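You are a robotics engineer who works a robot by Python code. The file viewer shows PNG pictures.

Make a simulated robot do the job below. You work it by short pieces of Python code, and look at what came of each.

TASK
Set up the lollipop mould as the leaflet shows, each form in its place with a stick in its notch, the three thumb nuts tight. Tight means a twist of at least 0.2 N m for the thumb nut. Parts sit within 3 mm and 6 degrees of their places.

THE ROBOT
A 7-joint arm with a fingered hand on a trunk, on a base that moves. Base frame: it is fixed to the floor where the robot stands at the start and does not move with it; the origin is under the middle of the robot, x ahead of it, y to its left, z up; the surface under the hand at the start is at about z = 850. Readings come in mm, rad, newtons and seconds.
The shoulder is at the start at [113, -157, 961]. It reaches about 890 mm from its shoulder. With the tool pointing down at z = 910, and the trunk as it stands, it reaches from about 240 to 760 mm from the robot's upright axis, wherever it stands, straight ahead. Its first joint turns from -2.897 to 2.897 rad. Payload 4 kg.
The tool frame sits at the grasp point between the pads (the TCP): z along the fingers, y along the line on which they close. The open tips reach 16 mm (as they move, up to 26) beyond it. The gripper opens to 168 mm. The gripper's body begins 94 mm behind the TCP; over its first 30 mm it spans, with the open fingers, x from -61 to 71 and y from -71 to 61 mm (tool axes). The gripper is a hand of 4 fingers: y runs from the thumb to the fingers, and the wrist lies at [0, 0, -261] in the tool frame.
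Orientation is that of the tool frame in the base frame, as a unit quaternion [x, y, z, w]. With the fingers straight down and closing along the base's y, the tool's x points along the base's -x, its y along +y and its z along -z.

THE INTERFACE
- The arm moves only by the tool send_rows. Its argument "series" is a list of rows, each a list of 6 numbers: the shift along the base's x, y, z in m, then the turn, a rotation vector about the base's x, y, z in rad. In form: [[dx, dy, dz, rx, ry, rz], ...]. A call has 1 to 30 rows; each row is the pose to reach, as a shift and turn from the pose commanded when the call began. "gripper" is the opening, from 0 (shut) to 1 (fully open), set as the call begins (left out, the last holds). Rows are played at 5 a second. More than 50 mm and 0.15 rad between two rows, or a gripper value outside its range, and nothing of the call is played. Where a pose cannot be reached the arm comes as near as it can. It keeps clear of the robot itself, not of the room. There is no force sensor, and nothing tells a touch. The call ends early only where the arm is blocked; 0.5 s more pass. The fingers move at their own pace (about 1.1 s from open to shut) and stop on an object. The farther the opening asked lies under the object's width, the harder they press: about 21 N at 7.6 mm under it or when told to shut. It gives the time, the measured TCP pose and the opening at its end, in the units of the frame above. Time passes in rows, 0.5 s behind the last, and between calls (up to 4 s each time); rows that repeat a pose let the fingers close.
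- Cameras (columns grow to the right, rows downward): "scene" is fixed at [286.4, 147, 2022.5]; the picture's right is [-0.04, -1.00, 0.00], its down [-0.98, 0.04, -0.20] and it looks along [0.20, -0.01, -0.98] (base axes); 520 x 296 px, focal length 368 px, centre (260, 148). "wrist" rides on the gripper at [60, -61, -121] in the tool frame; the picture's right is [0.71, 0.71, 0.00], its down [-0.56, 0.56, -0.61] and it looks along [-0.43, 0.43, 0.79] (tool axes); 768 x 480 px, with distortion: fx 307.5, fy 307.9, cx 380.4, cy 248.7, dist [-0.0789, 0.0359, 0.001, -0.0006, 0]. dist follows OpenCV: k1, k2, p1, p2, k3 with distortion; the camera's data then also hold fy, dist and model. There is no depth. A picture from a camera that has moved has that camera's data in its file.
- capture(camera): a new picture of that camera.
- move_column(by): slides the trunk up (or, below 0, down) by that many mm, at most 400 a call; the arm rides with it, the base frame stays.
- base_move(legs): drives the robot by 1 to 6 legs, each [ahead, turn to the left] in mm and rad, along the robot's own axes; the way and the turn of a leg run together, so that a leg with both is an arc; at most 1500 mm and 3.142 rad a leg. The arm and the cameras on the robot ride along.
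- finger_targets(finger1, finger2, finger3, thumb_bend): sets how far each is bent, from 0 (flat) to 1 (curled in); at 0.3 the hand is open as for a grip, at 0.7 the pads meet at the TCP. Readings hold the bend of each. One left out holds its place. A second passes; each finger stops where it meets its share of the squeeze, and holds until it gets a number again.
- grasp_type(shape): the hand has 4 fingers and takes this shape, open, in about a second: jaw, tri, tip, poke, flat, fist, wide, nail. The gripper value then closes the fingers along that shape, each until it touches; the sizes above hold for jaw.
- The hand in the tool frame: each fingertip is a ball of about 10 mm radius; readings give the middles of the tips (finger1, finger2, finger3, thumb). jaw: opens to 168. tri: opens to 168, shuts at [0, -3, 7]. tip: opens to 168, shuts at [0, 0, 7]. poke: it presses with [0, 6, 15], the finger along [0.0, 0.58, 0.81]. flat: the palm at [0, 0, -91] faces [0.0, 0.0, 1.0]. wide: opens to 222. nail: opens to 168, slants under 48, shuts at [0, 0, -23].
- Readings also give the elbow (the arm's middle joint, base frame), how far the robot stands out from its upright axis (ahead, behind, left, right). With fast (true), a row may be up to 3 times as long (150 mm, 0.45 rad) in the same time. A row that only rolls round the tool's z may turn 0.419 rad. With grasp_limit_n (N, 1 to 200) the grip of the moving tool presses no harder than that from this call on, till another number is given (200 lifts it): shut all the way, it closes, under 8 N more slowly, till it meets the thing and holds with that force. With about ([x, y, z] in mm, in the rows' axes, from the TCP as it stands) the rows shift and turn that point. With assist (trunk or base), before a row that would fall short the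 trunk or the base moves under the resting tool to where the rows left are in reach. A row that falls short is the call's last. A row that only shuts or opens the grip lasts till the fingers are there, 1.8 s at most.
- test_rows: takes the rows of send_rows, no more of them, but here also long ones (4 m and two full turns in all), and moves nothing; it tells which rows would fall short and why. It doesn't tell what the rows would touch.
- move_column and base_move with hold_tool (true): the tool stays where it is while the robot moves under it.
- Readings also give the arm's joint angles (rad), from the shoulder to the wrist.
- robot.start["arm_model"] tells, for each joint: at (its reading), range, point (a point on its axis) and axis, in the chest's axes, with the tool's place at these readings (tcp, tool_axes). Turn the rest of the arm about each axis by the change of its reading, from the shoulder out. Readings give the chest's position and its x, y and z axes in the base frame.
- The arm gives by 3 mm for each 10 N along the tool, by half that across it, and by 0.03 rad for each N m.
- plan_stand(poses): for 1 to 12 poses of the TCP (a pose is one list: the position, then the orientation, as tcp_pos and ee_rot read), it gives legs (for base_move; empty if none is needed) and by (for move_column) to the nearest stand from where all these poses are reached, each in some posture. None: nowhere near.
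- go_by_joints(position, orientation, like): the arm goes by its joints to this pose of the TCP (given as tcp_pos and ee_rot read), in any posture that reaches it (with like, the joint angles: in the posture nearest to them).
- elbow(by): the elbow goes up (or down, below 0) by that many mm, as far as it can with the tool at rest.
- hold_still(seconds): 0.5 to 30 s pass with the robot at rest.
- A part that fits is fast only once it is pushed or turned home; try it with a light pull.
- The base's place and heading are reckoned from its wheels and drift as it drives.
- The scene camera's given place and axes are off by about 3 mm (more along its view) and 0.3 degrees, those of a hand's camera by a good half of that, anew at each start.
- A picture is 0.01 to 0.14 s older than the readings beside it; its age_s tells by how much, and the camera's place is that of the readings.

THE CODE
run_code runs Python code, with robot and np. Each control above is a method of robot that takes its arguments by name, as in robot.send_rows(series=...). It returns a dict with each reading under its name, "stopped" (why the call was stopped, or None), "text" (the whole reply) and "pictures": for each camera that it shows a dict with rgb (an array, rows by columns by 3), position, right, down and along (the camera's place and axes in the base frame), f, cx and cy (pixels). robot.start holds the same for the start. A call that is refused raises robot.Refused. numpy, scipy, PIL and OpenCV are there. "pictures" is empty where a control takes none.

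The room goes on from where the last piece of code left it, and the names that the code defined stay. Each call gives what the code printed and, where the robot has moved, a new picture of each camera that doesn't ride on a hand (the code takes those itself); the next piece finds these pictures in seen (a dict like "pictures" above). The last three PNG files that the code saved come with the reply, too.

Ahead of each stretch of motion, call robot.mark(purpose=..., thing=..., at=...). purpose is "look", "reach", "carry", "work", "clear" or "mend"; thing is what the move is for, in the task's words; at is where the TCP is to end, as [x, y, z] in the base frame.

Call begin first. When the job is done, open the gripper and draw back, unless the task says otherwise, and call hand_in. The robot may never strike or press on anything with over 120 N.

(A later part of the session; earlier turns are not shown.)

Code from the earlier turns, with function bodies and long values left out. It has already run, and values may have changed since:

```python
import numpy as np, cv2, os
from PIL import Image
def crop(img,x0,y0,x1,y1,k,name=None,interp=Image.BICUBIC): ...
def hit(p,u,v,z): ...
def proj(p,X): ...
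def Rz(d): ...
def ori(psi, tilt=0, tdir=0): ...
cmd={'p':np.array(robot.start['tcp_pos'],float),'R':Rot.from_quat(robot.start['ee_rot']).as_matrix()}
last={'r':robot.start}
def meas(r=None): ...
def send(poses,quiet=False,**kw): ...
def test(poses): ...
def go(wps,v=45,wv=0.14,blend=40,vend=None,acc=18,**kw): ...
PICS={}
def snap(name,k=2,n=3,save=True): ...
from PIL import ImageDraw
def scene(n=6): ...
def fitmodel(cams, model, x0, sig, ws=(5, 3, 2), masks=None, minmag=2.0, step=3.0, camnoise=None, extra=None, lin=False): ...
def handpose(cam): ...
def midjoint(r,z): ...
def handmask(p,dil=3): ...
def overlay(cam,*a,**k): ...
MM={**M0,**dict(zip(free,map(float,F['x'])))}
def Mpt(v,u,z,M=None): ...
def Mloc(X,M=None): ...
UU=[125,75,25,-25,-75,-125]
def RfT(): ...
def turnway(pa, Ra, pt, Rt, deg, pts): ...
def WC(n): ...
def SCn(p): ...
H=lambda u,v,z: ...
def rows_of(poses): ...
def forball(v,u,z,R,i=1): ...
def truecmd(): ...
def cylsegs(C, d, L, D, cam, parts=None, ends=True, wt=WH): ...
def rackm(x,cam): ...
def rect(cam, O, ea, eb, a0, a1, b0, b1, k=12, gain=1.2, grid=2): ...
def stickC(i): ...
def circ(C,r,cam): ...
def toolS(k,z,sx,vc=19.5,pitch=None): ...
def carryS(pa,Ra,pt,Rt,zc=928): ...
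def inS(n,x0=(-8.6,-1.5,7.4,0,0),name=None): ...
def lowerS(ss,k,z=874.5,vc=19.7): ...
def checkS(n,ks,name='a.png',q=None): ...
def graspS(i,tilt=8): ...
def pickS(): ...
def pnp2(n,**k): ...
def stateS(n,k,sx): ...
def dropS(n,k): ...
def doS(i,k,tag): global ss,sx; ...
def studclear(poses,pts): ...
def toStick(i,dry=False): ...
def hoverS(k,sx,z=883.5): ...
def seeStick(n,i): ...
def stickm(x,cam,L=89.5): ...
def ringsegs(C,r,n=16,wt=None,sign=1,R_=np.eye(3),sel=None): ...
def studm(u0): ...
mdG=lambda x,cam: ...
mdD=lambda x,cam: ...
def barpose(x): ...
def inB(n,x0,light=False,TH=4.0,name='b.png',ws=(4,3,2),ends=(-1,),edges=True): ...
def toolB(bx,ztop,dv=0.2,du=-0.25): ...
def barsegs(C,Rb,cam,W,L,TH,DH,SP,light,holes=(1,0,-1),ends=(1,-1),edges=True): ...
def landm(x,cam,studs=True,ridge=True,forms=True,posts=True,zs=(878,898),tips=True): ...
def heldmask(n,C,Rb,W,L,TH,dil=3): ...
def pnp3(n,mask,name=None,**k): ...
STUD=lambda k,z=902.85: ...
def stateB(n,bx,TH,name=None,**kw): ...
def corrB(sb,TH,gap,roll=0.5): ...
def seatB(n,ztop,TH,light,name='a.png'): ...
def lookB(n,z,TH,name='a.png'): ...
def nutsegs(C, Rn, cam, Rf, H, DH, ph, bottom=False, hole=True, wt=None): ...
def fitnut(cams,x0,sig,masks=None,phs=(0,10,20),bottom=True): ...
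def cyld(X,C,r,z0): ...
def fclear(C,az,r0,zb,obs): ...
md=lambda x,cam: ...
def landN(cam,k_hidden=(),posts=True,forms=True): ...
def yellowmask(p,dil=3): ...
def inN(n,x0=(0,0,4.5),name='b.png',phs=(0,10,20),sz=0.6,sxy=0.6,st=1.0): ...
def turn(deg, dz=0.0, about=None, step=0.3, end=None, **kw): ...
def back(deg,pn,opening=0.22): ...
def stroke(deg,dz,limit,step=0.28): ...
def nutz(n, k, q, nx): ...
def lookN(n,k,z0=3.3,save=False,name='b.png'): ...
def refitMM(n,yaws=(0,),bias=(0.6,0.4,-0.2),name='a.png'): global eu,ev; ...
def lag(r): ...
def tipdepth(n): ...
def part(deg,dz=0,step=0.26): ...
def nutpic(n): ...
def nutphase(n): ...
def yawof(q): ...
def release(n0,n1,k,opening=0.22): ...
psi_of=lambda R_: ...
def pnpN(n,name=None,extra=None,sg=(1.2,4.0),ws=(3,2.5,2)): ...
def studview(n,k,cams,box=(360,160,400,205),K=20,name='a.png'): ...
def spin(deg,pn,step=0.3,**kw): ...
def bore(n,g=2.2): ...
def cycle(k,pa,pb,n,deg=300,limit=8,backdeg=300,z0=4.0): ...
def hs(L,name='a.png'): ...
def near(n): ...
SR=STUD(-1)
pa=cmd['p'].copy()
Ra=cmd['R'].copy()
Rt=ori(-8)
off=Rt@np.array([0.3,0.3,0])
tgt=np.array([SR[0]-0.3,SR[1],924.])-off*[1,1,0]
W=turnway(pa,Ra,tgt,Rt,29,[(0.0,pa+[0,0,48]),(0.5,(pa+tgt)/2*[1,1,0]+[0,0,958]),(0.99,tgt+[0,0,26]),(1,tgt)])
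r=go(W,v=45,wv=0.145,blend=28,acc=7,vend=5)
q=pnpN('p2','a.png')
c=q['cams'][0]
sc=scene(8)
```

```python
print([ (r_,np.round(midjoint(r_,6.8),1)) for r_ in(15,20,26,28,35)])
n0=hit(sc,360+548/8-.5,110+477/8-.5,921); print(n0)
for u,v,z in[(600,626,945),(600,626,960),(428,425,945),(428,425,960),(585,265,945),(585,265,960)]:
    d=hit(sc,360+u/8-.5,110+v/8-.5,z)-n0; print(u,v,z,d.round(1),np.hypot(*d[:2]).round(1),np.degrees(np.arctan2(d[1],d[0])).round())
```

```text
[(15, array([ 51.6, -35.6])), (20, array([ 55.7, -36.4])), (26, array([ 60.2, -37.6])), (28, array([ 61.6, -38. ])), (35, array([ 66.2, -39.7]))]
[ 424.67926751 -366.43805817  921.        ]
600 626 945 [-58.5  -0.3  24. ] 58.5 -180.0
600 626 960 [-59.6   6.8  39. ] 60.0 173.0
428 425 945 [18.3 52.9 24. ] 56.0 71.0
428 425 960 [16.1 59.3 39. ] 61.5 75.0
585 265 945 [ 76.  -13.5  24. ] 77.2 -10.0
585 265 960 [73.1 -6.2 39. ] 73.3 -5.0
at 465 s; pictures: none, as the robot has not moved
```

```python
r=go([(cmd['p']+[-1.0,-0.1,-2.5],cmd['R']),(cmd['p']*[1,1,0]+[-1.1,-0.1,911.4],cmd['R'])],v=4,blend=2,vend=1.5); print(r['fingertips'])
q,nx=lookN('p3',-1,z0=2.9); hs([bore(n) for n in('n6','o4','p2','p3')])
```

```text
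t 466.4 stop None tcp [ 427.6 -370.9  911.8] err [ 0.7 -1.7  0.4] [ 4.1  1.7 -2.4] gap 23.0 q [ 1.11 -0.48  0.34  1.93 -0.    0.87 -2.05] chest [-3.2, -12.2, 1095.7]
[[19.8, -0.3, 5.9], [-0.1, 20.8, 5.9], [-21.1, -0.3, 6.1], [-0.1, -19.7, 5.8]]
p3 nut in hand [-0.25, 0.38, 2.58, 0.46, -0.22, -1.21] [0.24, 0.26, 0.53, 0.68, 0.64, 1.92] [(74, 0.12)] 48
p3 [(57, 0.22)] hand-cmd [ 1.64  0.42 -0.62] [ 5.3  3.8 -0.7] hand in mould [0.69, -158.15, 910.78]
   nut top z, miss (np.float64(909.43), 0.21) phase in room 20.7 in hand 28.8
at 466 s; pictures: scene, b.png, a.png
```

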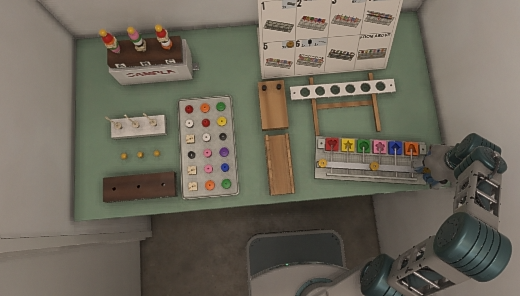

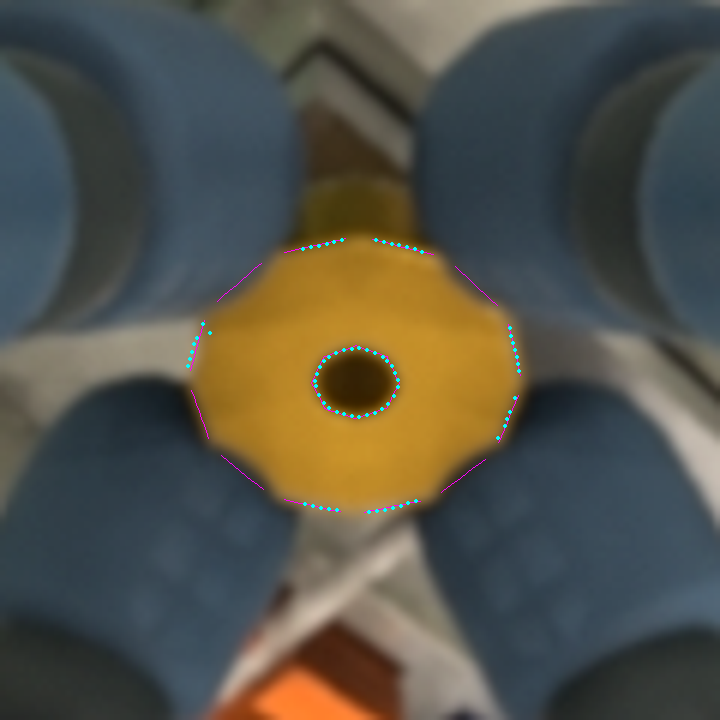

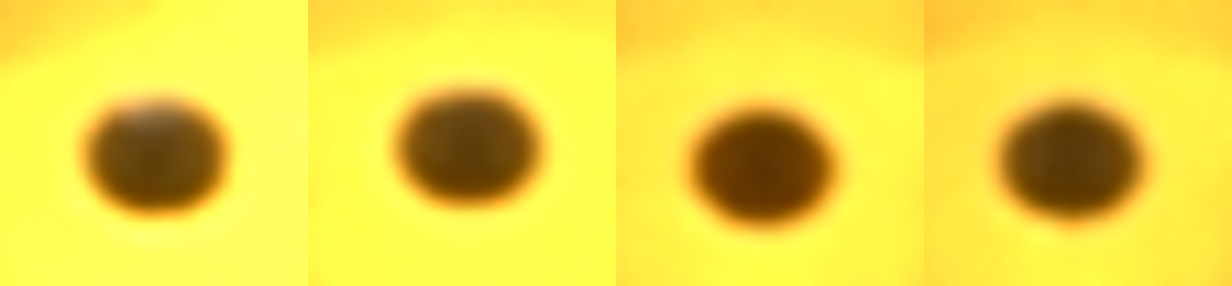

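```python
robot.mark(purpose='work',thing='screw the right thumb nut down',at=[float(SR[0]),float(SR[1]),910.4])
p0=cmd['p'].copy(); pn=STUD(-1,910.4)+[-0.9,-0.3,0]
poses=turn(-250,0,None,step=0.3); n=len(poses)
poses=[(np.r_[(p0+(pn-p0)*(i+1)/n)[:2],p0[2]+(pn[2]-p0[2])*min(1,(i+1)/2)],R_) for i,(p_,R_) in enumerate(poses)]
print(test(poses),[round(psi_of(R_)) for p_,R_ in poses])
r=send(poses); T=np.array(r['fingertips']); print('lag',round(lag(r),1),'tips r',np.hypot(T[:,0],T[:,1]).round(1),'z',T[:,2],'elbow',r['elbow'])
q,nx=lookN('p4',-1,z0=3.0); hs([bore('o5'),bore('p4')])
```

```text
every row is in reach
fingertips at the last pose, as now bent (base frame): [[431.0, -389.0, 904.0], [407.0, -374.0, 904.0], [423.0, -349.0, 904.0], [447.0, -365.0, 904.0]] [-18, -33, -50, -67, -84, -101, -119, -136, -153, -170, 173, 155, 138, 121, 109, 102]
t 470.1 stop None tcp [ 428.2 -369.3  911.6] err [ 1.1 -0.3  1.2] [-1.6  1.3 -1.2] gap 23.5 q [0.54 0.35 0.32 1.96 0.   0.85 2.06] chest [-3.2, -12.9, 1096.6]
lag -1.2 tips r [19.8 20.8 20.3 19.7] z [5.9 5.9 5.7 5.8] elbow [275.7, -183.8, 1333.0]
p4 nut in hand [-0.68, 0.69, 3.74, 0.56, -0.2, 33.24] [0.34, 0.34, 0.71, 0.65, 0.66, 1.5] [(82, 0.39)] 23
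p4 [(264, 0.18)] hand-cmd [1.35 0.26 0.6 ] [-3.4 -1.7 -6. ] hand in mould [0.66, -158.17, 911.0]
   nut top z, miss (np.float64(908.08), 0.2) phase in room 14.9 in hand 3.2
at 470 s; pictures: scene, b.png, a.png
```

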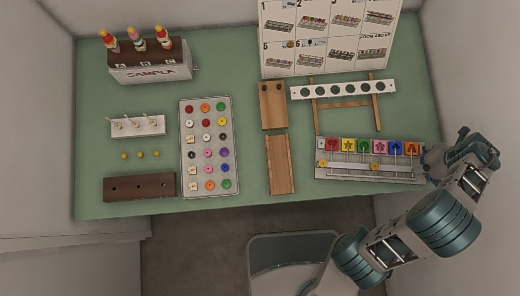

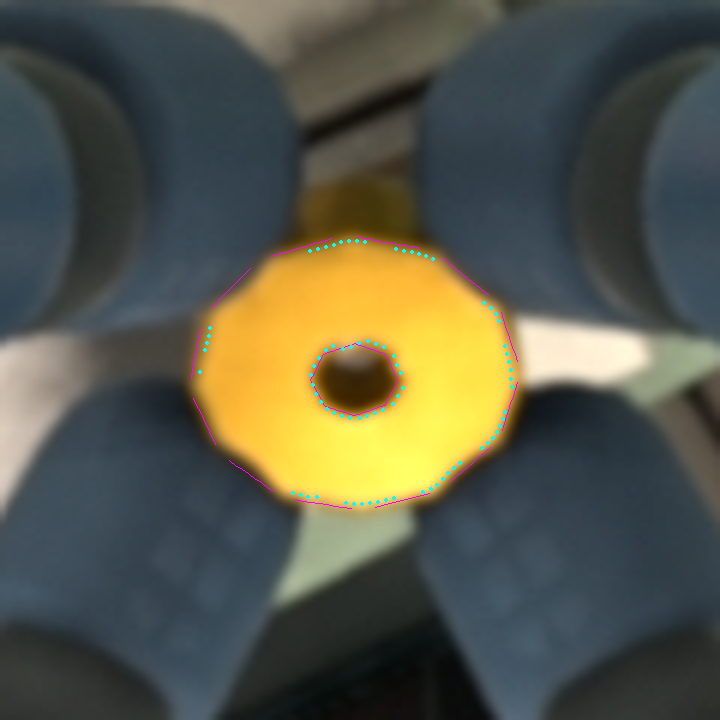

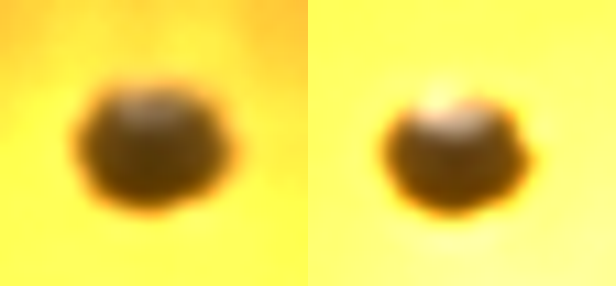

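```python
PA=STUD(-1,910.6)+[-1.2,-0.3,0]; PB=STUD(-1,910.3)+[-1.2,-0.3,0]
def ok(r):
    T=np.array(r['fingertips']); rr=np.hypot(T[:,0],T[:,1]); return r['stopped'] is None and abs(lag(r))<18 and rr.max()<24.5 and np.linalg.norm(meas(r)[0]-cmd['p'])<3.5
for n in('p5','p6'):
    q,nx=cycle(-1,PA,PB,n,deg=250,backdeg=250,z0=4.2)
    if not ok(last['r']): print('check'); break
hs([nutpic(n) for n in('p4','p5','p6') if n in PICS])
```

```text
t 474.5 stop None tcp [ 426.2 -369.4  911.6] err [-0.6 -0.4  1. ] [ 4.  -0.3  1.6] gap 37.6 q [ 1.12 -0.48  0.34  1.94 -0.    0.87 -2.05] chest [-4.2, -14.2, 1095.0]
[[28.0, 0.5, 7.7], [0.5, 28.0, 6.5], [-28.1, 0.3, 5.5], [-0.3, -27.4, 7.5]]
18.8 [[18.8, 0.7, 7.5], [0.2, 19.7, 8.3], [-21.6, 0.0, 7.0], [0.2, -20.1, 6.8]]
t 479.2 stop None tcp [ 426.8 -370.   910.8] err [ 0.  -1.   0.5] [ 1.3  1.6 -2.5] gap 21.0 q [ 0.56  0.34  0.32  1.97 -0.    0.85  2.06] chest [-3.5, -14.2, 1098.0]
lag -2.5 tips r [18.4 18.9 19.8 20.8] z [6.4 6.9 7.2 5.9] elbow [275.0, -186.6, 1335.3]
p5 nut in hand [-1.26, 0.41, 4.97, 0.93, 0.28, 26.37] [0.32, 0.34, 0.69, 0.67, 0.74, 1.8] [(69, 0.37)] 27
p5 [(269, 0.19)] hand-cmd [ 0.76  0.11 -0.17] [ 0.5 -2.8 -2.9] hand in mould [-0.22, -158.42, 910.13]
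   nut top z, miss (np.float64(907.33), 0.19) phase in room 8.2 in hand 26.4
depth 7.2
t 483.2 stop None tcp [ 426.3 -369.9  910.2] err [-0.5 -0.9 -0.4] [2.1 1.9 3.6] gap 35.9 q [ 1.12 -0.48  0.35  1.94 -0.    0.86 -2.05] chest [-3.9, -14.2, 1098.3]
[[27.2, 0.2, 7.2], [-0.3, 27.7, 7.0], [-27.9, -0.1, 6.7], [-0.1, -27.9, 6.7]]
21.0 [[19.3, -0.4, 7.1], [-0.4, 21.2, 7.1], [-22.5, -0.4, 7.6], [-0.8, -20.6, 7.1]]
t 488.1 stop None tcp [ 428.6 -371.   909.7] err [ 1.8 -2.  -0.6] [-4.1 -1.9  0.3] gap 21.1 q [0.56 0.33 0.32 1.97 0.   0.85 2.06] chest [-3.4, -14.4, 1097.7]
lag 0.3 tips r [19.3 21.  22.5 20.6] z [7.1 5.9 7.6 7.1] elbow [275.5, -190.4, 1332.5]
p6 nut in hand [-2.09, 1.45, 5.39, 1.15, 1.23, 15.87] [0.29, 0.32, 0.64, 0.64, 0.68, 2.05] [(75, 0.34)] 27
p6 [(264, 0.19)] hand-cmd [ 2.04 -0.36 -0.38] [-5.3 -3.5 -2.9] hand in mould [1.11, -158.74, 909.92]
   nut top z, miss (np.float64(906.63), 0.33) phase in room 27.7 in hand 15.9
depth 5.9
at 488 s; pictures: scene, b.png, a.png
```

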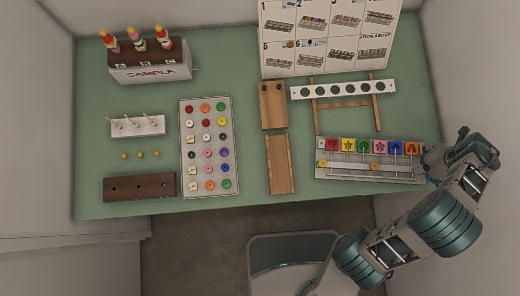

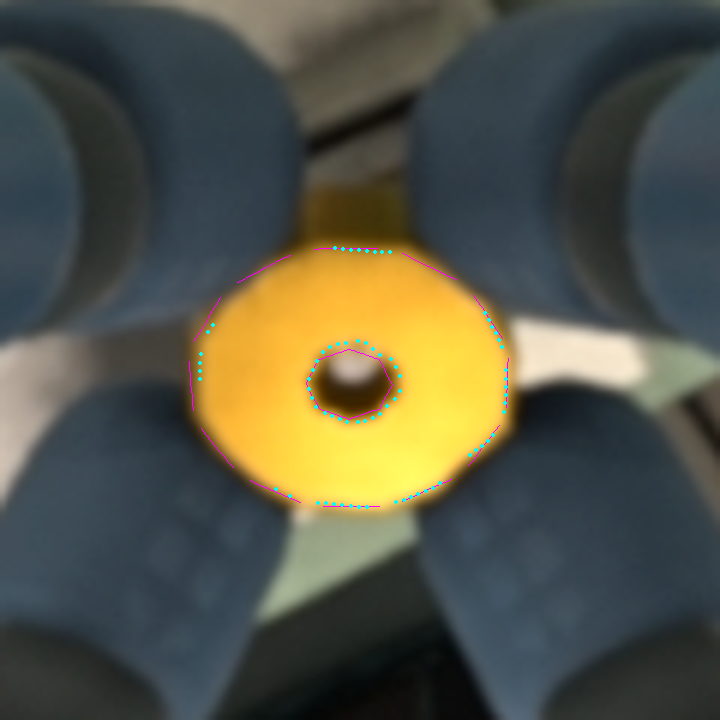

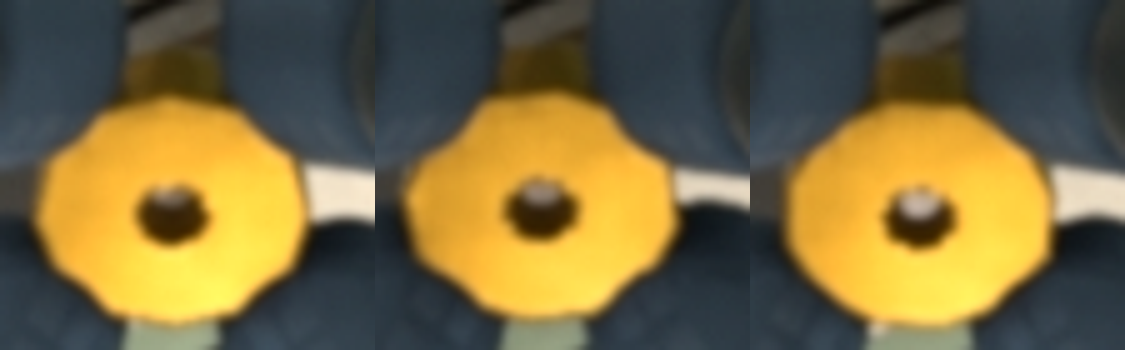

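```python
PA=STUD(-1,910.6)+[-0.2,-0.3,0]; PB=STUD(-1,910.5)+[-1.3,0.0,0]
for n,z0 in(('p7',5),('p8',5.6),('p9',6.2)):
    q,nx=cycle(-1,PA,PB,n,deg=250,backdeg=250,z0=z0)
    if not ok(last['r']): print('check'); break
hs([nutpic(n) for n in('p6','p7','p8','p9') if n in PICS])
```

```text
t 492.4 stop None tcp [ 426.4 -370.3  911.1] err [-1.4 -1.3  0.5] [ 2.  -0.1  9.5] gap 37.8 q [ 1.13 -0.5   0.35  1.93 -0.    0.87 -2.05] chest [-3.9, -14.1, 1097.9]
[[27.8, -0.1, 7.4], [-0.2, 28.6, 5.4], [-28.9, -0.1, 7.5], [0.2, -28.4, 6.5]]
20.3 [[19.4, 0.6, 6.9], [-0.2, 19.1, 6.1], [-20.4, -0.3, 7.1], [0.0, -19.2, 6.7]]
t 497.4 stop None tcp [ 427.7 -369.4  910.1] err [ 1.  -0.7 -0.4] [-1.  -4.4 -1.2] gap 20.9 q [ 0.52  0.38  0.33  1.96 -0.    0.85  2.05] chest [-3.6, -14.4, 1098.2]
lag -1.2 tips r [19.4 19.1 20.4 19.2] z [6.9 6.1 7.1 6.7] elbow [276.5, -185.1, 1329.8]
p7 nut in hand [-0.45, 0.68, 5.02, 0.06, 0.09, 9.9] [0.36, 0.36, 0.76, 0.7, 0.73, 1.49] [(68, 0.45)] 19
p7 [(271, 0.18)] hand-cmd [ 1.44  0.15 -0.66] [-1.3 -5.2 -3.6] hand in mould [0.32, -158.02, 909.84]
   nut top z, miss (np.float64(905.95), 0.04) phase in room 21.7 in hand 9.9
depth 5.1
t 501.4 stop None tcp [ 428.5 -370.7  911.2] err [ 0.7 -1.7  0.6] [4.1 1.7 7.6] gap 36.9 q [ 1.12 -0.48  0.35  1.93 -0.    0.87 -2.06] chest [-3.9, -14.2, 1098.2]
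[[28.0, -0.4, 6.9], [0.2, 28.2, 5.6], [-27.3, 0.0, 6.2], [-0.2, -27.9, 6.6]]
22.5 [[20.7, -0.3, 6.9], [0.3, 21.1, 5.8], [-20.8, 0.0, 6.9], [-0.1, -20.5, 6.0]]
t 506.1 stop None tcp [ 429.1 -369.3  909.5] err [ 2.4 -0.6 -1. ] [-2.8 -0.3  1.6] gap 21.9 q [0.55 0.34 0.32 1.97 0.   0.85 2.06] chest [-3.6, -14.2, 1098.0]
lag 1.6 tips r [20.7 20.  19.4 20.5] z [6.9 5.6 7.  6. ] elbow [273.3, -184.1, 1331.4]
p8 nut in hand [-0.89, 0.98, 6.11, -0.14, 0.19, -13.09] [0.35, 0.34, 0.73, 0.74, 0.65, 1.5] [(73, 0.42)] 25
p8 [(268, 0.19)] hand-cmd [ 1.64 -0.   -0.78] [-2.9 -3.1  1. ] hand in mould [0.53, -158.14, 909.72]
   nut top z, miss (np.float64(905.15), 0.11) phase in room 29.0 in hand 16.9
depth 4.2
t 510.1 stop None tcp [ 428.4 -369.4  911.6] err [ 0.6 -0.4  1. ] [ 4.  -0.3  7.6] gap 36.3 q [ 1.12 -0.49  0.35  1.93 -0.    0.86 -2.05] chest [-3.9, -14.1, 1098.2]
[[27.2, 0.4, 7.0], [-0.6, 28.3, 7.0], [-28.0, 0.3, 6.8], [0.1, -28.0, 6.5]]
21.2 [[19.3, 0.0, 7.4], [-0.1, 20.4, 6.6], [-19.4, -0.1, 6.0], [-0.3, -20.0, 6.5]]
t 514.9 stop None tcp [ 428.  -369.4  909.7] err [ 1.3 -0.7 -0.8] [-0.3  2.8 -4.1] gap 21.9 q [0.55 0.34 0.32 1.97 0.   0.85 2.06] chest [-3.3, -14.3, 1097.5]
lag -4.1 tips r [19.3 19.3 19.4 20.6] z [7.4 7.5 6.  5. ] elbow [276.6, -186.2, 1331.3]
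p9 nut in hand [-0.31, 0.22, 6.69, 0.36, 0.23, 12.86] [0.35, 0.35, 0.75, 0.7, 0.74, 1.59] [(69, 0.56)] 26
p9 [(274, 0.18)] hand-cmd [ 0.79  0.35 -0.84] [ 0.6  1.4 -5.5] hand in mould [-0.34, -157.89, 909.66]
   nut top z, miss (np.float64(904.5), 0.07) phase in room 24.5 in hand 12.9
depth 3.5
at 515 s; pictures: scene, b.png, a.png
```

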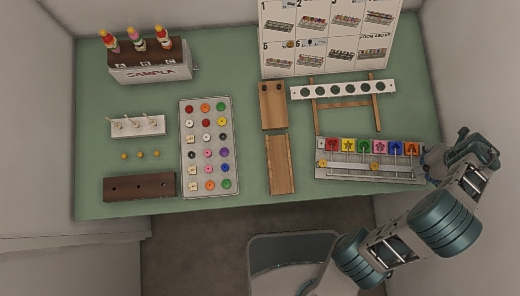

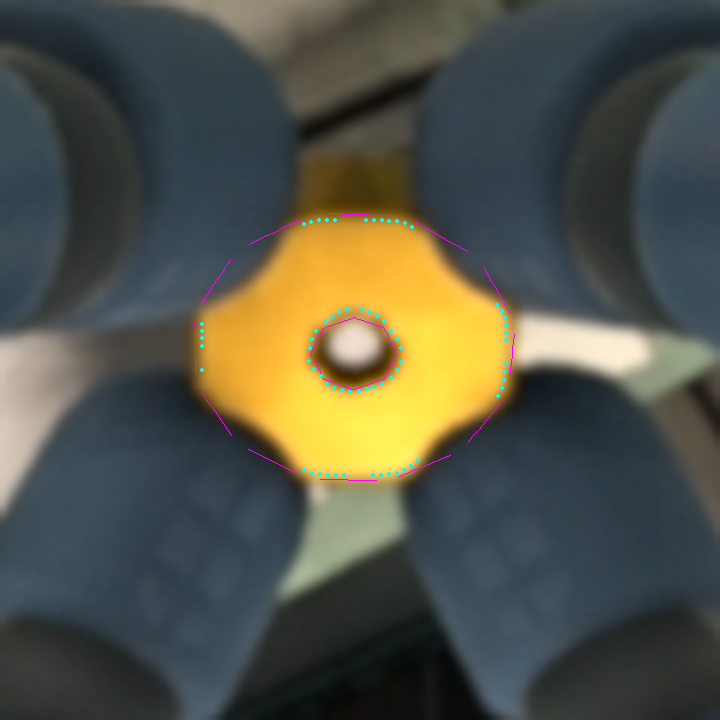

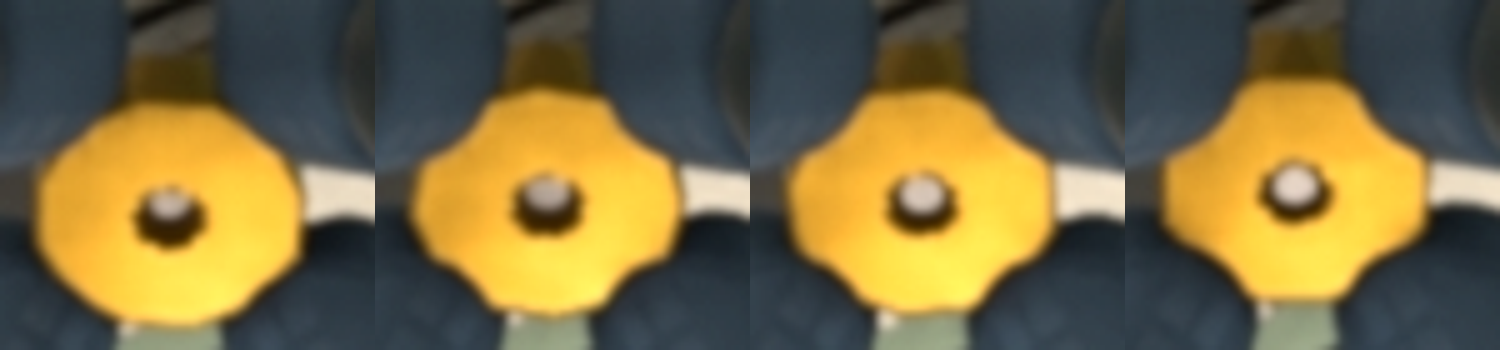

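```python
PT=STUD(-1,910.4)+[-0.8,-0.1,0]
back(216,PT); stroke(0,0,21); q,nx=lookN('p10',-1,z0=6.5)
r=spin(-100,PT+[-0.2,0,0.1],step=0.24); q,nx=lookN('p11',-1,z0=6.3); print(tipdepth('p10'),tipdepth('p11'))
hs([near(n) for n in('p10','p11')])
```

```text
t 518.4 stop None tcp [ 426.9 -369.5  911. ] err [-0.3 -0.7  0.6] [2.6 1.2 2.9] gap 38.1 q [ 1.05 -0.39  0.33  1.96 -0.    0.86 -1.48] chest [-3.9, -14.3, 1097.8]
[[28.3, 0.6, 6.7], [0.4, 27.9, 7.5], [-28.1, 0.0, 6.1], [-0.2, -28.8, 6.2]]
22.4 [[19.0, -0.1, 6.4], [-0.2, 18.3, 5.9], [-20.1, 0.1, 6.0], [0.7, -18.8, 6.3]]
p10 nut in hand [0.02, -0.27, 5.09, -0.44, -0.59, 12.21] [0.27, 0.29, 0.6, 0.81, 0.77, 2.36] [(59, 0.14)] 39
p10 [(297, 0.23)] hand-cmd [-0.15 -0.15  1.58] [ 3.1 11.6 -1.2] hand in mould [-0.71, -158.54, 911.98]
   nut top z, miss (np.float64(904.99), 0.37) phase in room 0.1 in hand 12.2
t 521.7 stop None tcp [ 427.6 -369.7  910.4] err [ 0.6 -0.9 -0.1] [-3.8 -1.3 23.9] gap 22.5 q [ 0.84 -0.08  0.3   2.    0.    0.83  0.15] chest [-3.5, -14.0, 1097.8]
lag 23.9 tips r [19.  18.3 18.9 18.8] z [6.4 5.9 6.8 6.3] elbow [249.8, -206.5, 1335.4]
p11 nut in hand [0.21, 0.2, 5.4, -0.69, -0.85, -1.82] [0.31, 0.31, 0.68, 0.81, 0.85, 3.27] [(48, 0.17)] 28
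p11 [(228, 0.25)] hand-cmd [1.69 0.11 0.22] [-3.5 17.  21.2] hand in mould [0.88, -158.09, 910.72]
   nut top z, miss (np.float64(905.19), 0.88) phase in room 7.4 in hand 28.2
3.3 3.2
at 522 s; pictures: scene, b.png, a.png
```

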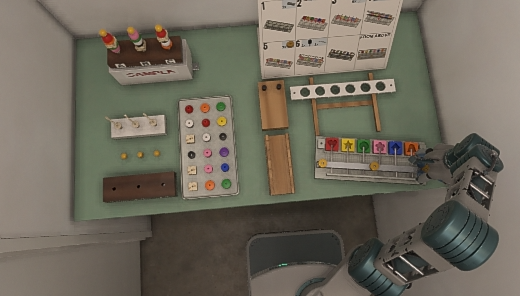

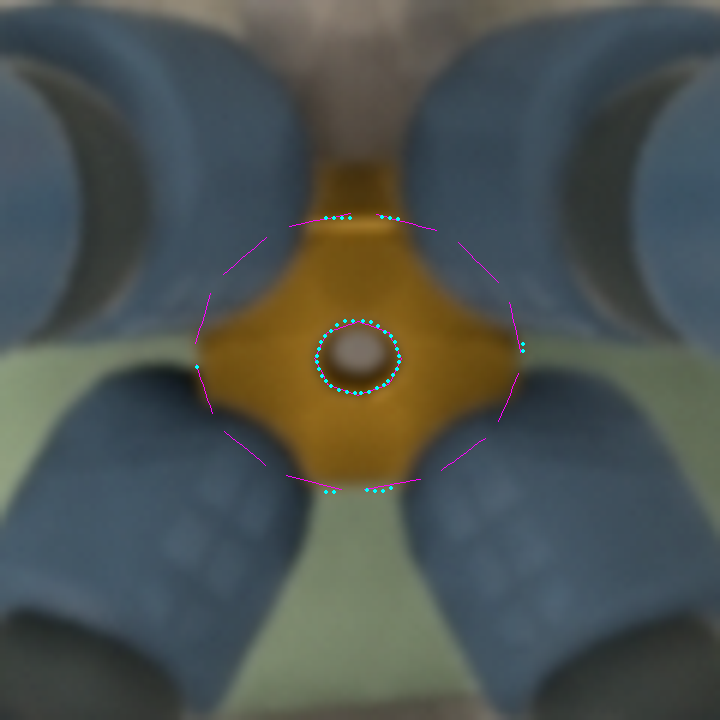

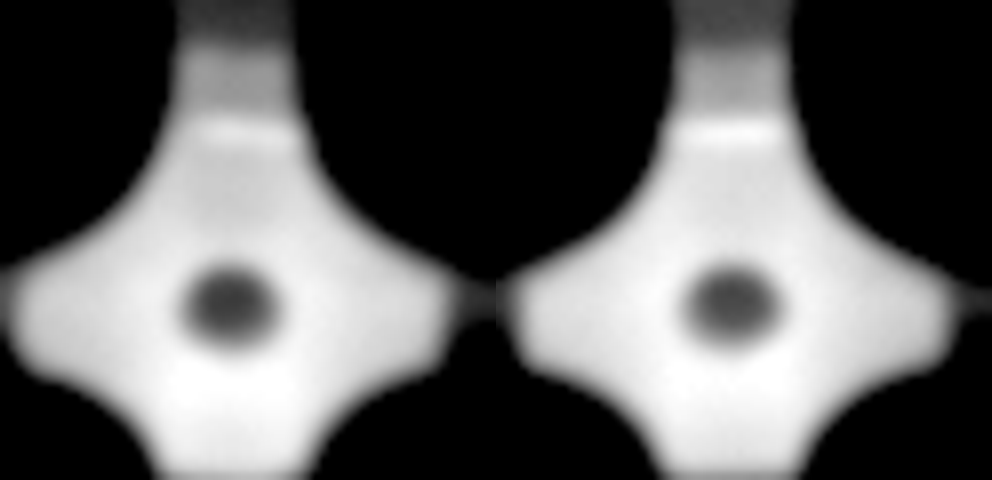

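```python
robot.mark(purpose='clear',thing='right thumb nut',at=[float(x) for x in cmd['p']])
q,nx=release('p11','p12',-1)
Image.fromarray(PICS['p12']['rgb']).resize((1536,960),Image.BICUBIC).save('a.png')
```

```text
p11 [(228, 0.25)] hand-cmd [1.69 0.11 0.22] [-3.5 17.  21.2] hand in mould [0.88, -158.09, 910.72]
p12 nut in hand [1.29, 0.55, 5.75, -0.58, -0.03, -9.4] [0.18, 0.18, 0.39, 0.49, 0.49, 1.24] [(119, 0.09)] 92
p12 [(224, 0.21)] hand-cmd [ 0.62 -0.25  0.91] [-4.8 16.5  1.8] hand in mould [-0.14, -158.57, 911.41]
   nut top z, miss (np.float64(905.48), 0.87) phase in room 28.7 in hand 20.6
spring-back mrad 19.4 -> N m 0.65 reading lag 3.0 depth 3.6
at 523 s; pictures: scene, b.png, a.png
```

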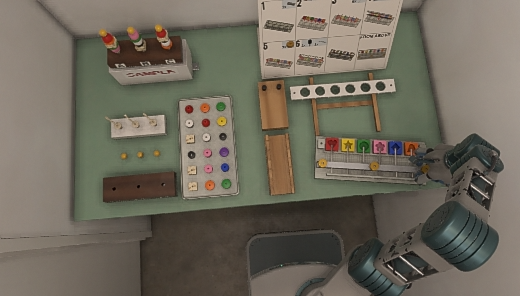

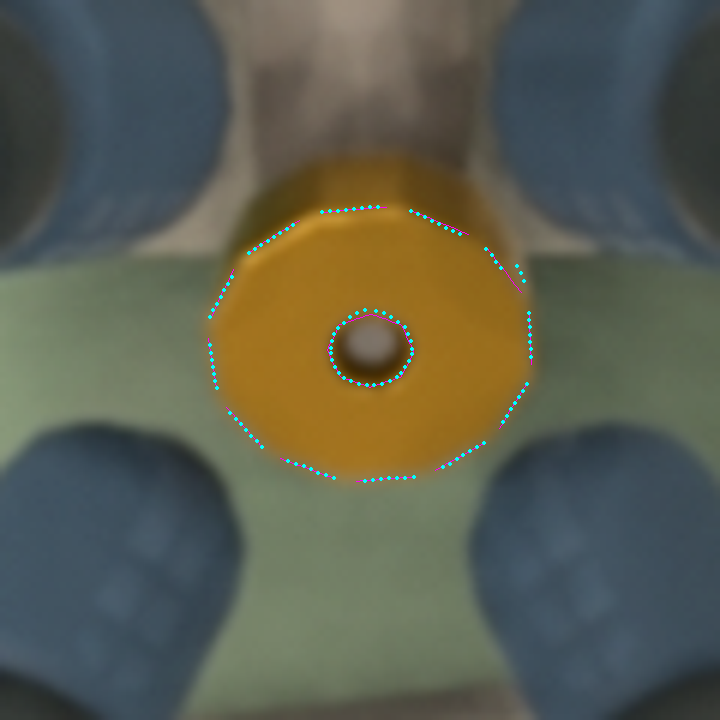

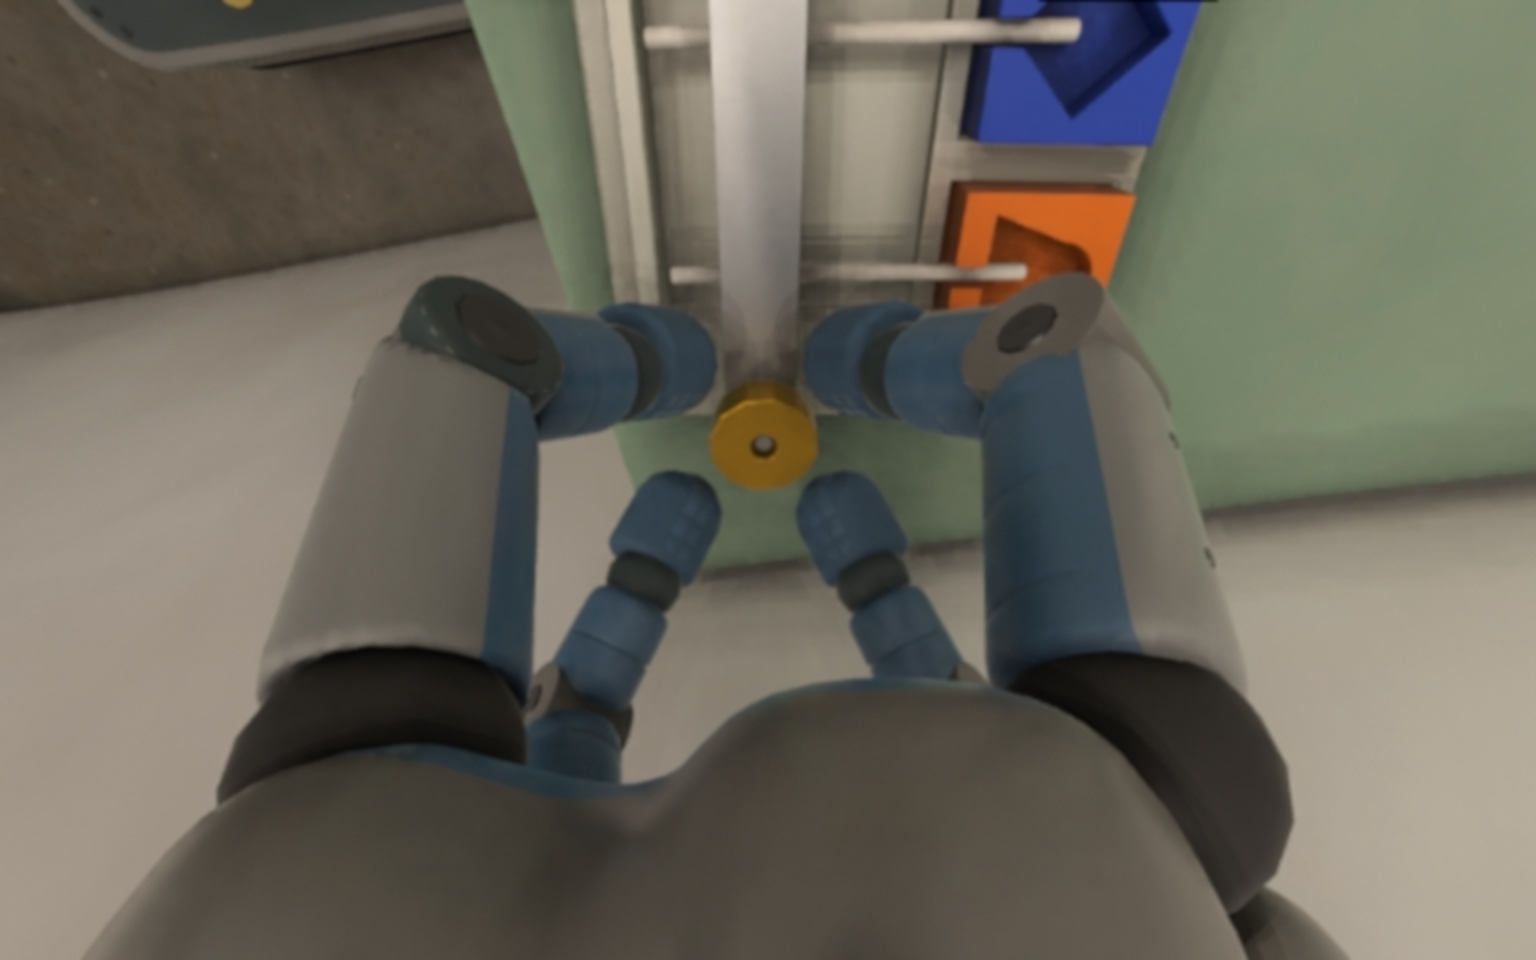

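```python
def mortho(n,z,v0=-45,v1=95,u0=-180,u1=180,k=4,cam=None,gain=1.1):
    c=cam or pnpN(n)['cams'][0]; H=int((v1-v0)*k); W=int((u1-u0)*k)
    vs=v1-(np.arange(H)+.5)/k; us=u1-(np.arange(W)+.5)/k; V,U=np.meshgrid(vs,us,indexing='ij')
    P=np.array([MM['x'],MM['y'],z])+np.stack([V.ravel(),U.ravel(),0*V.ravel()],1)@Rz(MM['yaw']).T
    uv=proj(c,P).reshape(H,W,2).astype(np.float32); im=cv2.remap(PICS[n]['rgb'].astype(np.float32),uv[...,0],uv[...,1],cv2.INTER_CUBIC)
    im=Image.fromarray(np.clip(im*gain,0,255).astype(np.uint8)); d=ImageDraw.Draw(im)
    for u in UU:
        for v in(-26.3,-20,60,65,70): d.line([((u1-u-5)*k,(v1-v)*k),((u1-u-3)*k,(v1-v)*k)],fill=(255,0,255))
        d.line([((u1-u)*k,(v1-75)*k),((u1-u)*k,(v1-71)*k)],fill=(0,255,255))
    return im
L=[mortho(n,876.2) for n in('m_end','o2','p12')]
o=Image.new('RGB',(L[0].width,3*L[0].height))
for i,im in enumerate(L): o.paste(im,(0,i*im.height))
o.save('a.png')
```

```text
m_end [(451, 0.28)] hand-cmd [0.12 0.62 0.26] [-0.7  0.1  3.1] hand in mould [-0.34, 0.33, 910.56]
o2 [(249, 0.28)] hand-cmd [-1.09 -0.55  1.09] [  0.9 -17.4   1.4] hand in mould [-0.88, 157.45, 926.09]
p12 [(224, 0.21)] hand-cmd [ 0.62 -0.25  0.91] [-4.8 16.5  1.8] hand in mould [-0.14, -158.57, 911.41]
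at 523 s; pictures: a.png
```

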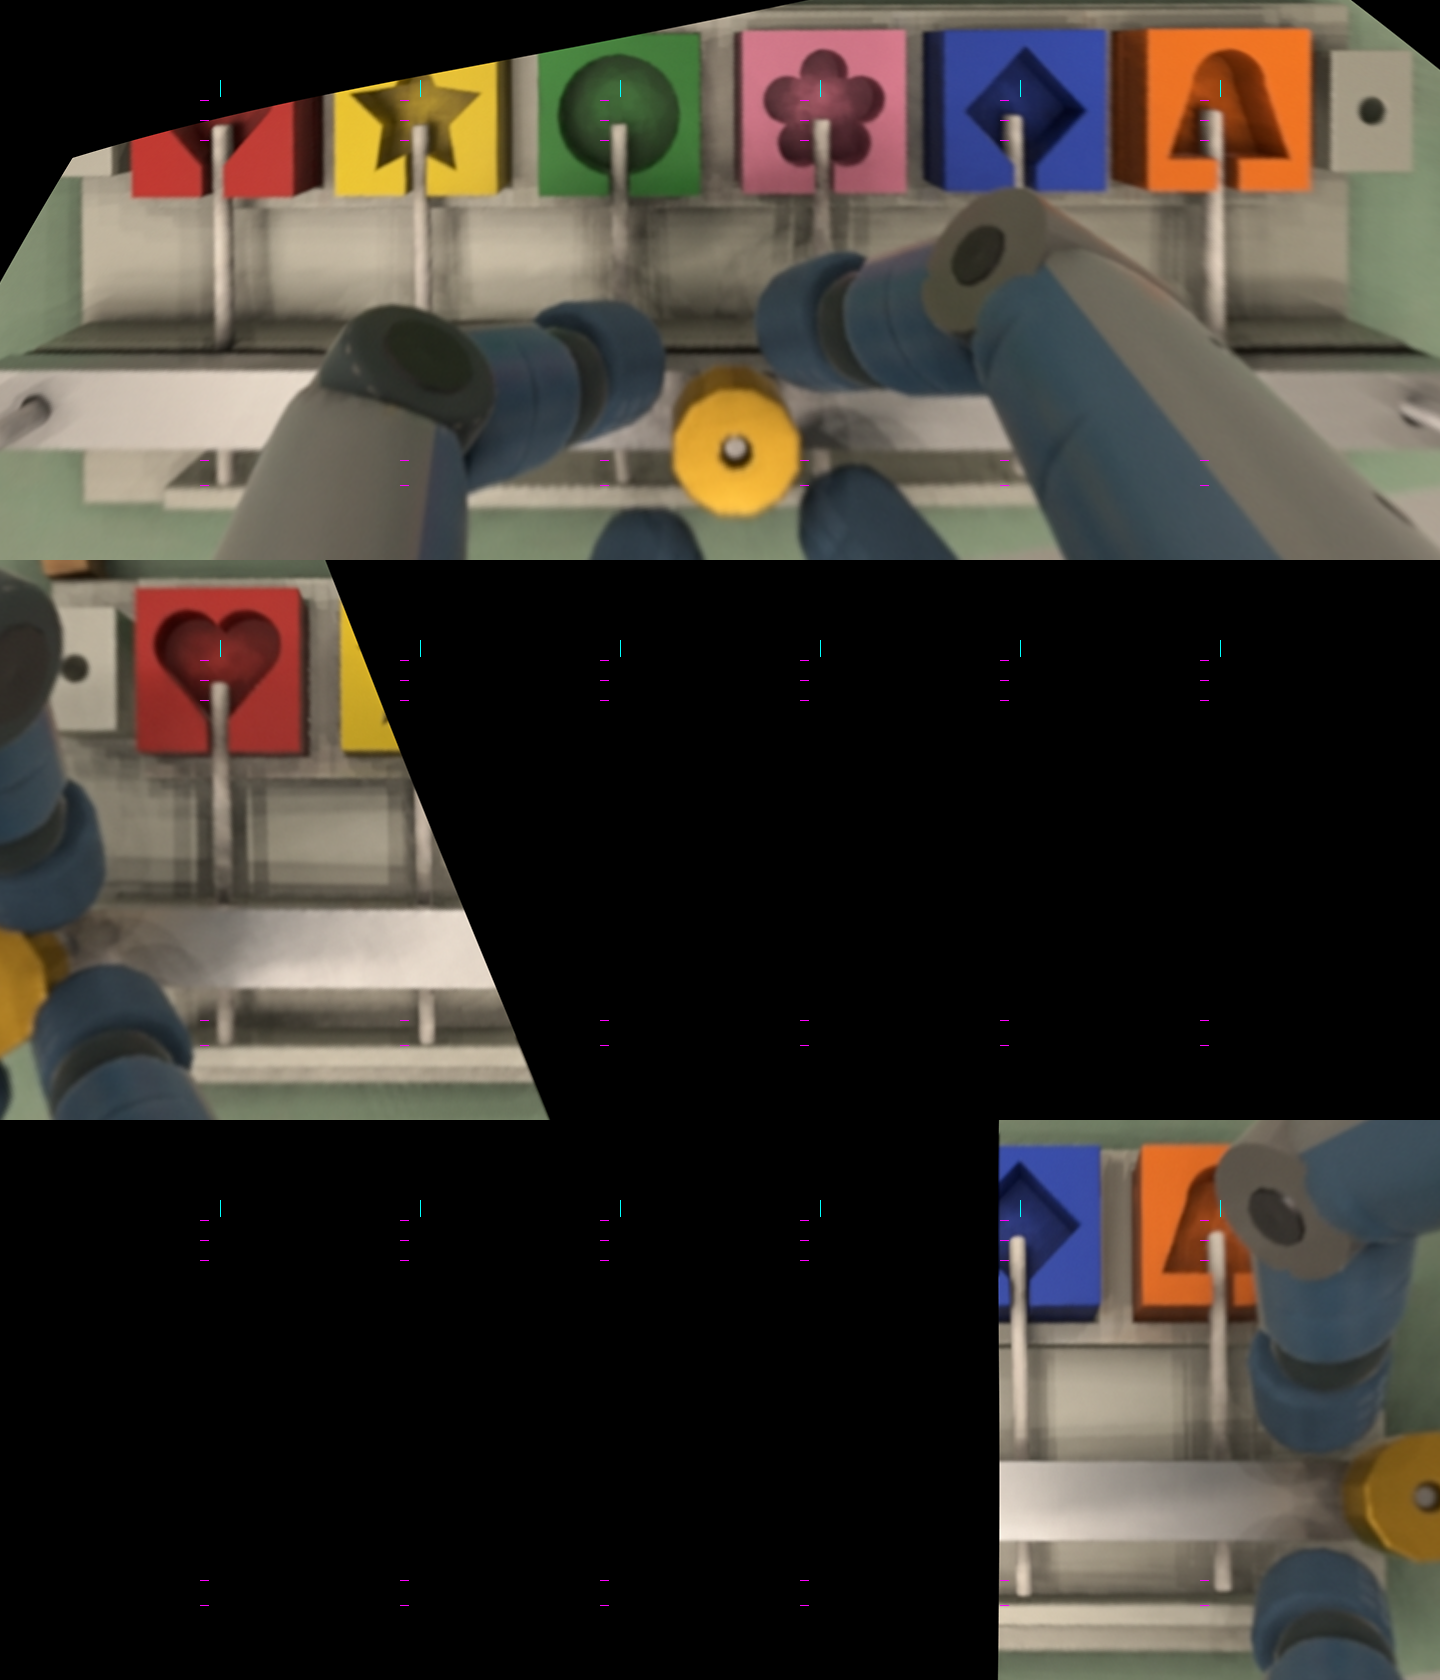

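```python
def fitstk(ns,i,v0=20,L0=89.5,show=None):
    cams=[pnpQ(n) for n in ns]
    def md(x,cam):
        C=Mpt(x[0],UU[i]+x[1],x[2]); d=Rz(MM['yaw'])@np.array([1,np.tan(np.radians(x[3])),np.tan(np.radians(x[4]))])
        S=cylsegs(C,d,x[5],3.5,cam,parts=[(-43,-32),(-6,22),(30,43)])
        out=[]
        for s in S:
            # drop what the bar hides
            M_=(s[0]+s[1])/2; c0=cam['position']; hid=False
            for z in(889.6,881):
                X=Mloc(c0+(M_-c0)*(z-c0[2])/(M_[2]-c0[2])); hid|=abs(X[0])<9.8
            if not hid: out.append(s)
            else: out.append((s[0],s[1],[0,0,0],s[3]))
        return out
    f=fitmodel(cams,md,[v0,0,876.2,0,0,L0],[3,1,1.0,1.5,1,0.3],ws=(5,3,2),masks=[handmask(PICS[n],2) for n in ns],step=1.5,minmag=1.5)
    x=f['x']; print(i,'mid v %.2f u %.2f z %.2f yaw %.2f pitch %.2f L %.2f | near end %.2f far end %.2f'%(*x,x[0]-x[5]/2,x[0]+x[5]/2),f['sd'][0].round(2),f['rms'])
    f['md']=md; return f
_PQ={}
def pnpQ(n):
    if n not in _PQ: _PQ[n]=pnpN(n)['cams'][0]
    return _PQ[n]
for i in range(6): f=fitstk(['m_end','n36','n29','p9','p12','o23','o10','o2'],i,v0=[19,19,19.3,20,21,22][i])
c_=f['cams'][4]; overlay(c_,f['md'](f['x'],c_),E=f['E'][4],box=(290,0,560,170),k=5,gain=1.1).save('a.png')
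print([k for k in PICS])
```

```text
m_end [(451, 0.28)] hand-cmd [0.12 0.62 0.26] [-0.7  0.1  3.1] hand in mould [-0.34, 0.33, 910.56]
n36 [(457, 0.27)] hand-cmd [ 0.07  0.66 -0.54] [ 0.7  2.5 10.1] hand in mould [-0.39, 0.36, 909.76]
n29 [(359, 0.2)] hand-cmd [ 0.82  0.13 -0.97] [ 5.6  2.9 11.5] hand in mould [0.41, -0.08, 909.23]
p9 [(274, 0.18)] hand-cmd [ 0.79  0.35 -0.84] [ 0.6  1.4 -5.5] hand in mould [-0.34, -157.89, 909.66]
p12 [(224, 0.21)] hand-cmd [ 0.62 -0.25  0.91] [-4.8 16.5  1.8] hand in mould [-0.14, -158.57, 911.41]
o23 [(386, 0.26)] hand-cmd [0.69 0.28 0.96] [ 3.9 -2.1 -7.5] hand in mould [-0.16, 157.46, 911.06]
o10 [(347, 0.19)] hand-cmd [ 0.56  0.41 -1.48] [ -3.3 -12.8  -0.6] hand in mould [0.21, 157.78, 908.78]
o2 [(249, 0.28)] hand-cmd [-1.09 -0.55  1.09] [  0.9 -17.4   1.4] hand in mould [-0.88, 157.45, 926.09]
0 mid v 19.44 u -0.02 z 874.94 yaw 0.60 pitch -0.05 L 89.58 | near end -25.35 far end 64.23 0.14 [(114, 0.18), (113, 0.11), (6, 0.22), (68, 0.23), (0, 0), (68, 0.72), (56, 0.32), (130, 0.54)]
1 mid v 19.66 u -0.83 z 876.21 yaw 1.27 pitch -0.95 L 89.26 | near end -24.97 far end 64.29 0.11 [(89, 0.24), (109, 0.27), (3, 0.35), (77, 1.04), (0, 0), (34, 1.96), (16, 2.43), (77, 0.23)]
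2 mid v 19.76 u 0.56 z 875.98 yaw -0.29 pitch 1.24 L 89.08 | near end -24.78 far end 64.30 0.09 [(92, 0.71), (113, 0.64), (25, 1.05), (66, 0.25), (0, 0), (90, 0.88), (103, 1.26), (0, 0)]
3 mid v 19.97 u -1.00 z 876.01 yaw 0.57 pitch -2.23 L 89.50 | near end -24.78 far end 64.72 0.19 [(60, 0.44), (75, 0.39), (111, 0.31), (27, 0.31), (0, 0), (71, 0.87), (42, 0.52), (0, 0)]
4 mid v 20.75 u -0.11 z 873.65 yaw 1.12 pitch 1.51 L 89.76 | near end -24.13 far end 65.63 0.09 [(33, 0.31), (33, 0.16), (92, 0.12), (10, 0.21), (161, 0.48), (1, 0.94), (0, 0), (0, 0)]
5 mid v 22.03 u -0.38 z 874.45 yaw 1.23 pitch 0.33 L 89.62 | near end -22.78 far end 66.84 0.1 [(92, 0.26), (99, 0.18), (2, 0.19), (36, 0.2), (126, 0.27), (0, 0), (0, 0), (0, 0)]
['w0', 'L1', 'L2', 'g1', 'g2', 'S0', 'S1', 'g3', 'g4', 'g5', 'g6', 'g7', 'g8', 'g9', 'g10', 'g11', 'g12', 'g13', 'g14', 'm1', 'm2', 'm3', 'm4', 'm5', 'm6', 'm7', 'o1', 'o2', 'o3', 'o4', 'o5', 'o6', 'o7', 'o8', 'o9', 'o10', 'y1', 'y2', 'y3', 'y4', 'y5', 'y6', 'y7', 'y8', 'y9', 'p1', 'p2', 'p3', 'p4', 'p5', 'p6', 'b1', 'b2', 'b3', 'b4', 'b5', 'b6', 'b7', 'b8', 'r1', 'r2', 'r3', 'r4', 'r5', 'r6', 'r7', 'r8', 'r9', 'r10', 'r11', 'r12', 'r13', 's0', 's1', 's2', 's3', 's4', 's5', 's6', 's7', 's8', 's9', 's10', 's11', 's12', 's13', 's14', 't3a', 't3b', 't3c', 't3d', 't2', 't2a', 't2b', 't2c', 't2d', 't1', 't1a', 't1b', 't1c', 't1d', 't0', 't0a', 't0b', 't0c', 't0d', 'd0', 'd1', 'd2', 'd3', 'd4', 'd5', 'd6', 'd7', 'e0', 'e1', 'e2', 'e3', 'e4', 'e5', 'n0', 'n1', 'n2', 'n3', 'n4', 'n5', 'n6', 'n7', 'n8', 'n9', 'n10', 'n11', 'n12', 'n13', 'n14', 'n15', 'n16', 'n17', 'n18', 'n19', 'n20', 'n21', 'n22', 'n23', 'n24', 'n25', 'n26', 'n27', 'n28', 'n29', 'n30', 'n31', 'n32', 'n33', 'n34', 'n35', 'n36', 'n37', 'm_end', 'o0', 'o11', 'o12', 'o13', 'o14', 'o15', 'o16',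 'o17', 'o18', 'o19', 'o20', 'o21', 'o22', 'o23', 'p0', 'p7', 'p8', 'p9', 'p10', 'p11', 'p12']
at 523 s; pictures: a.png
```

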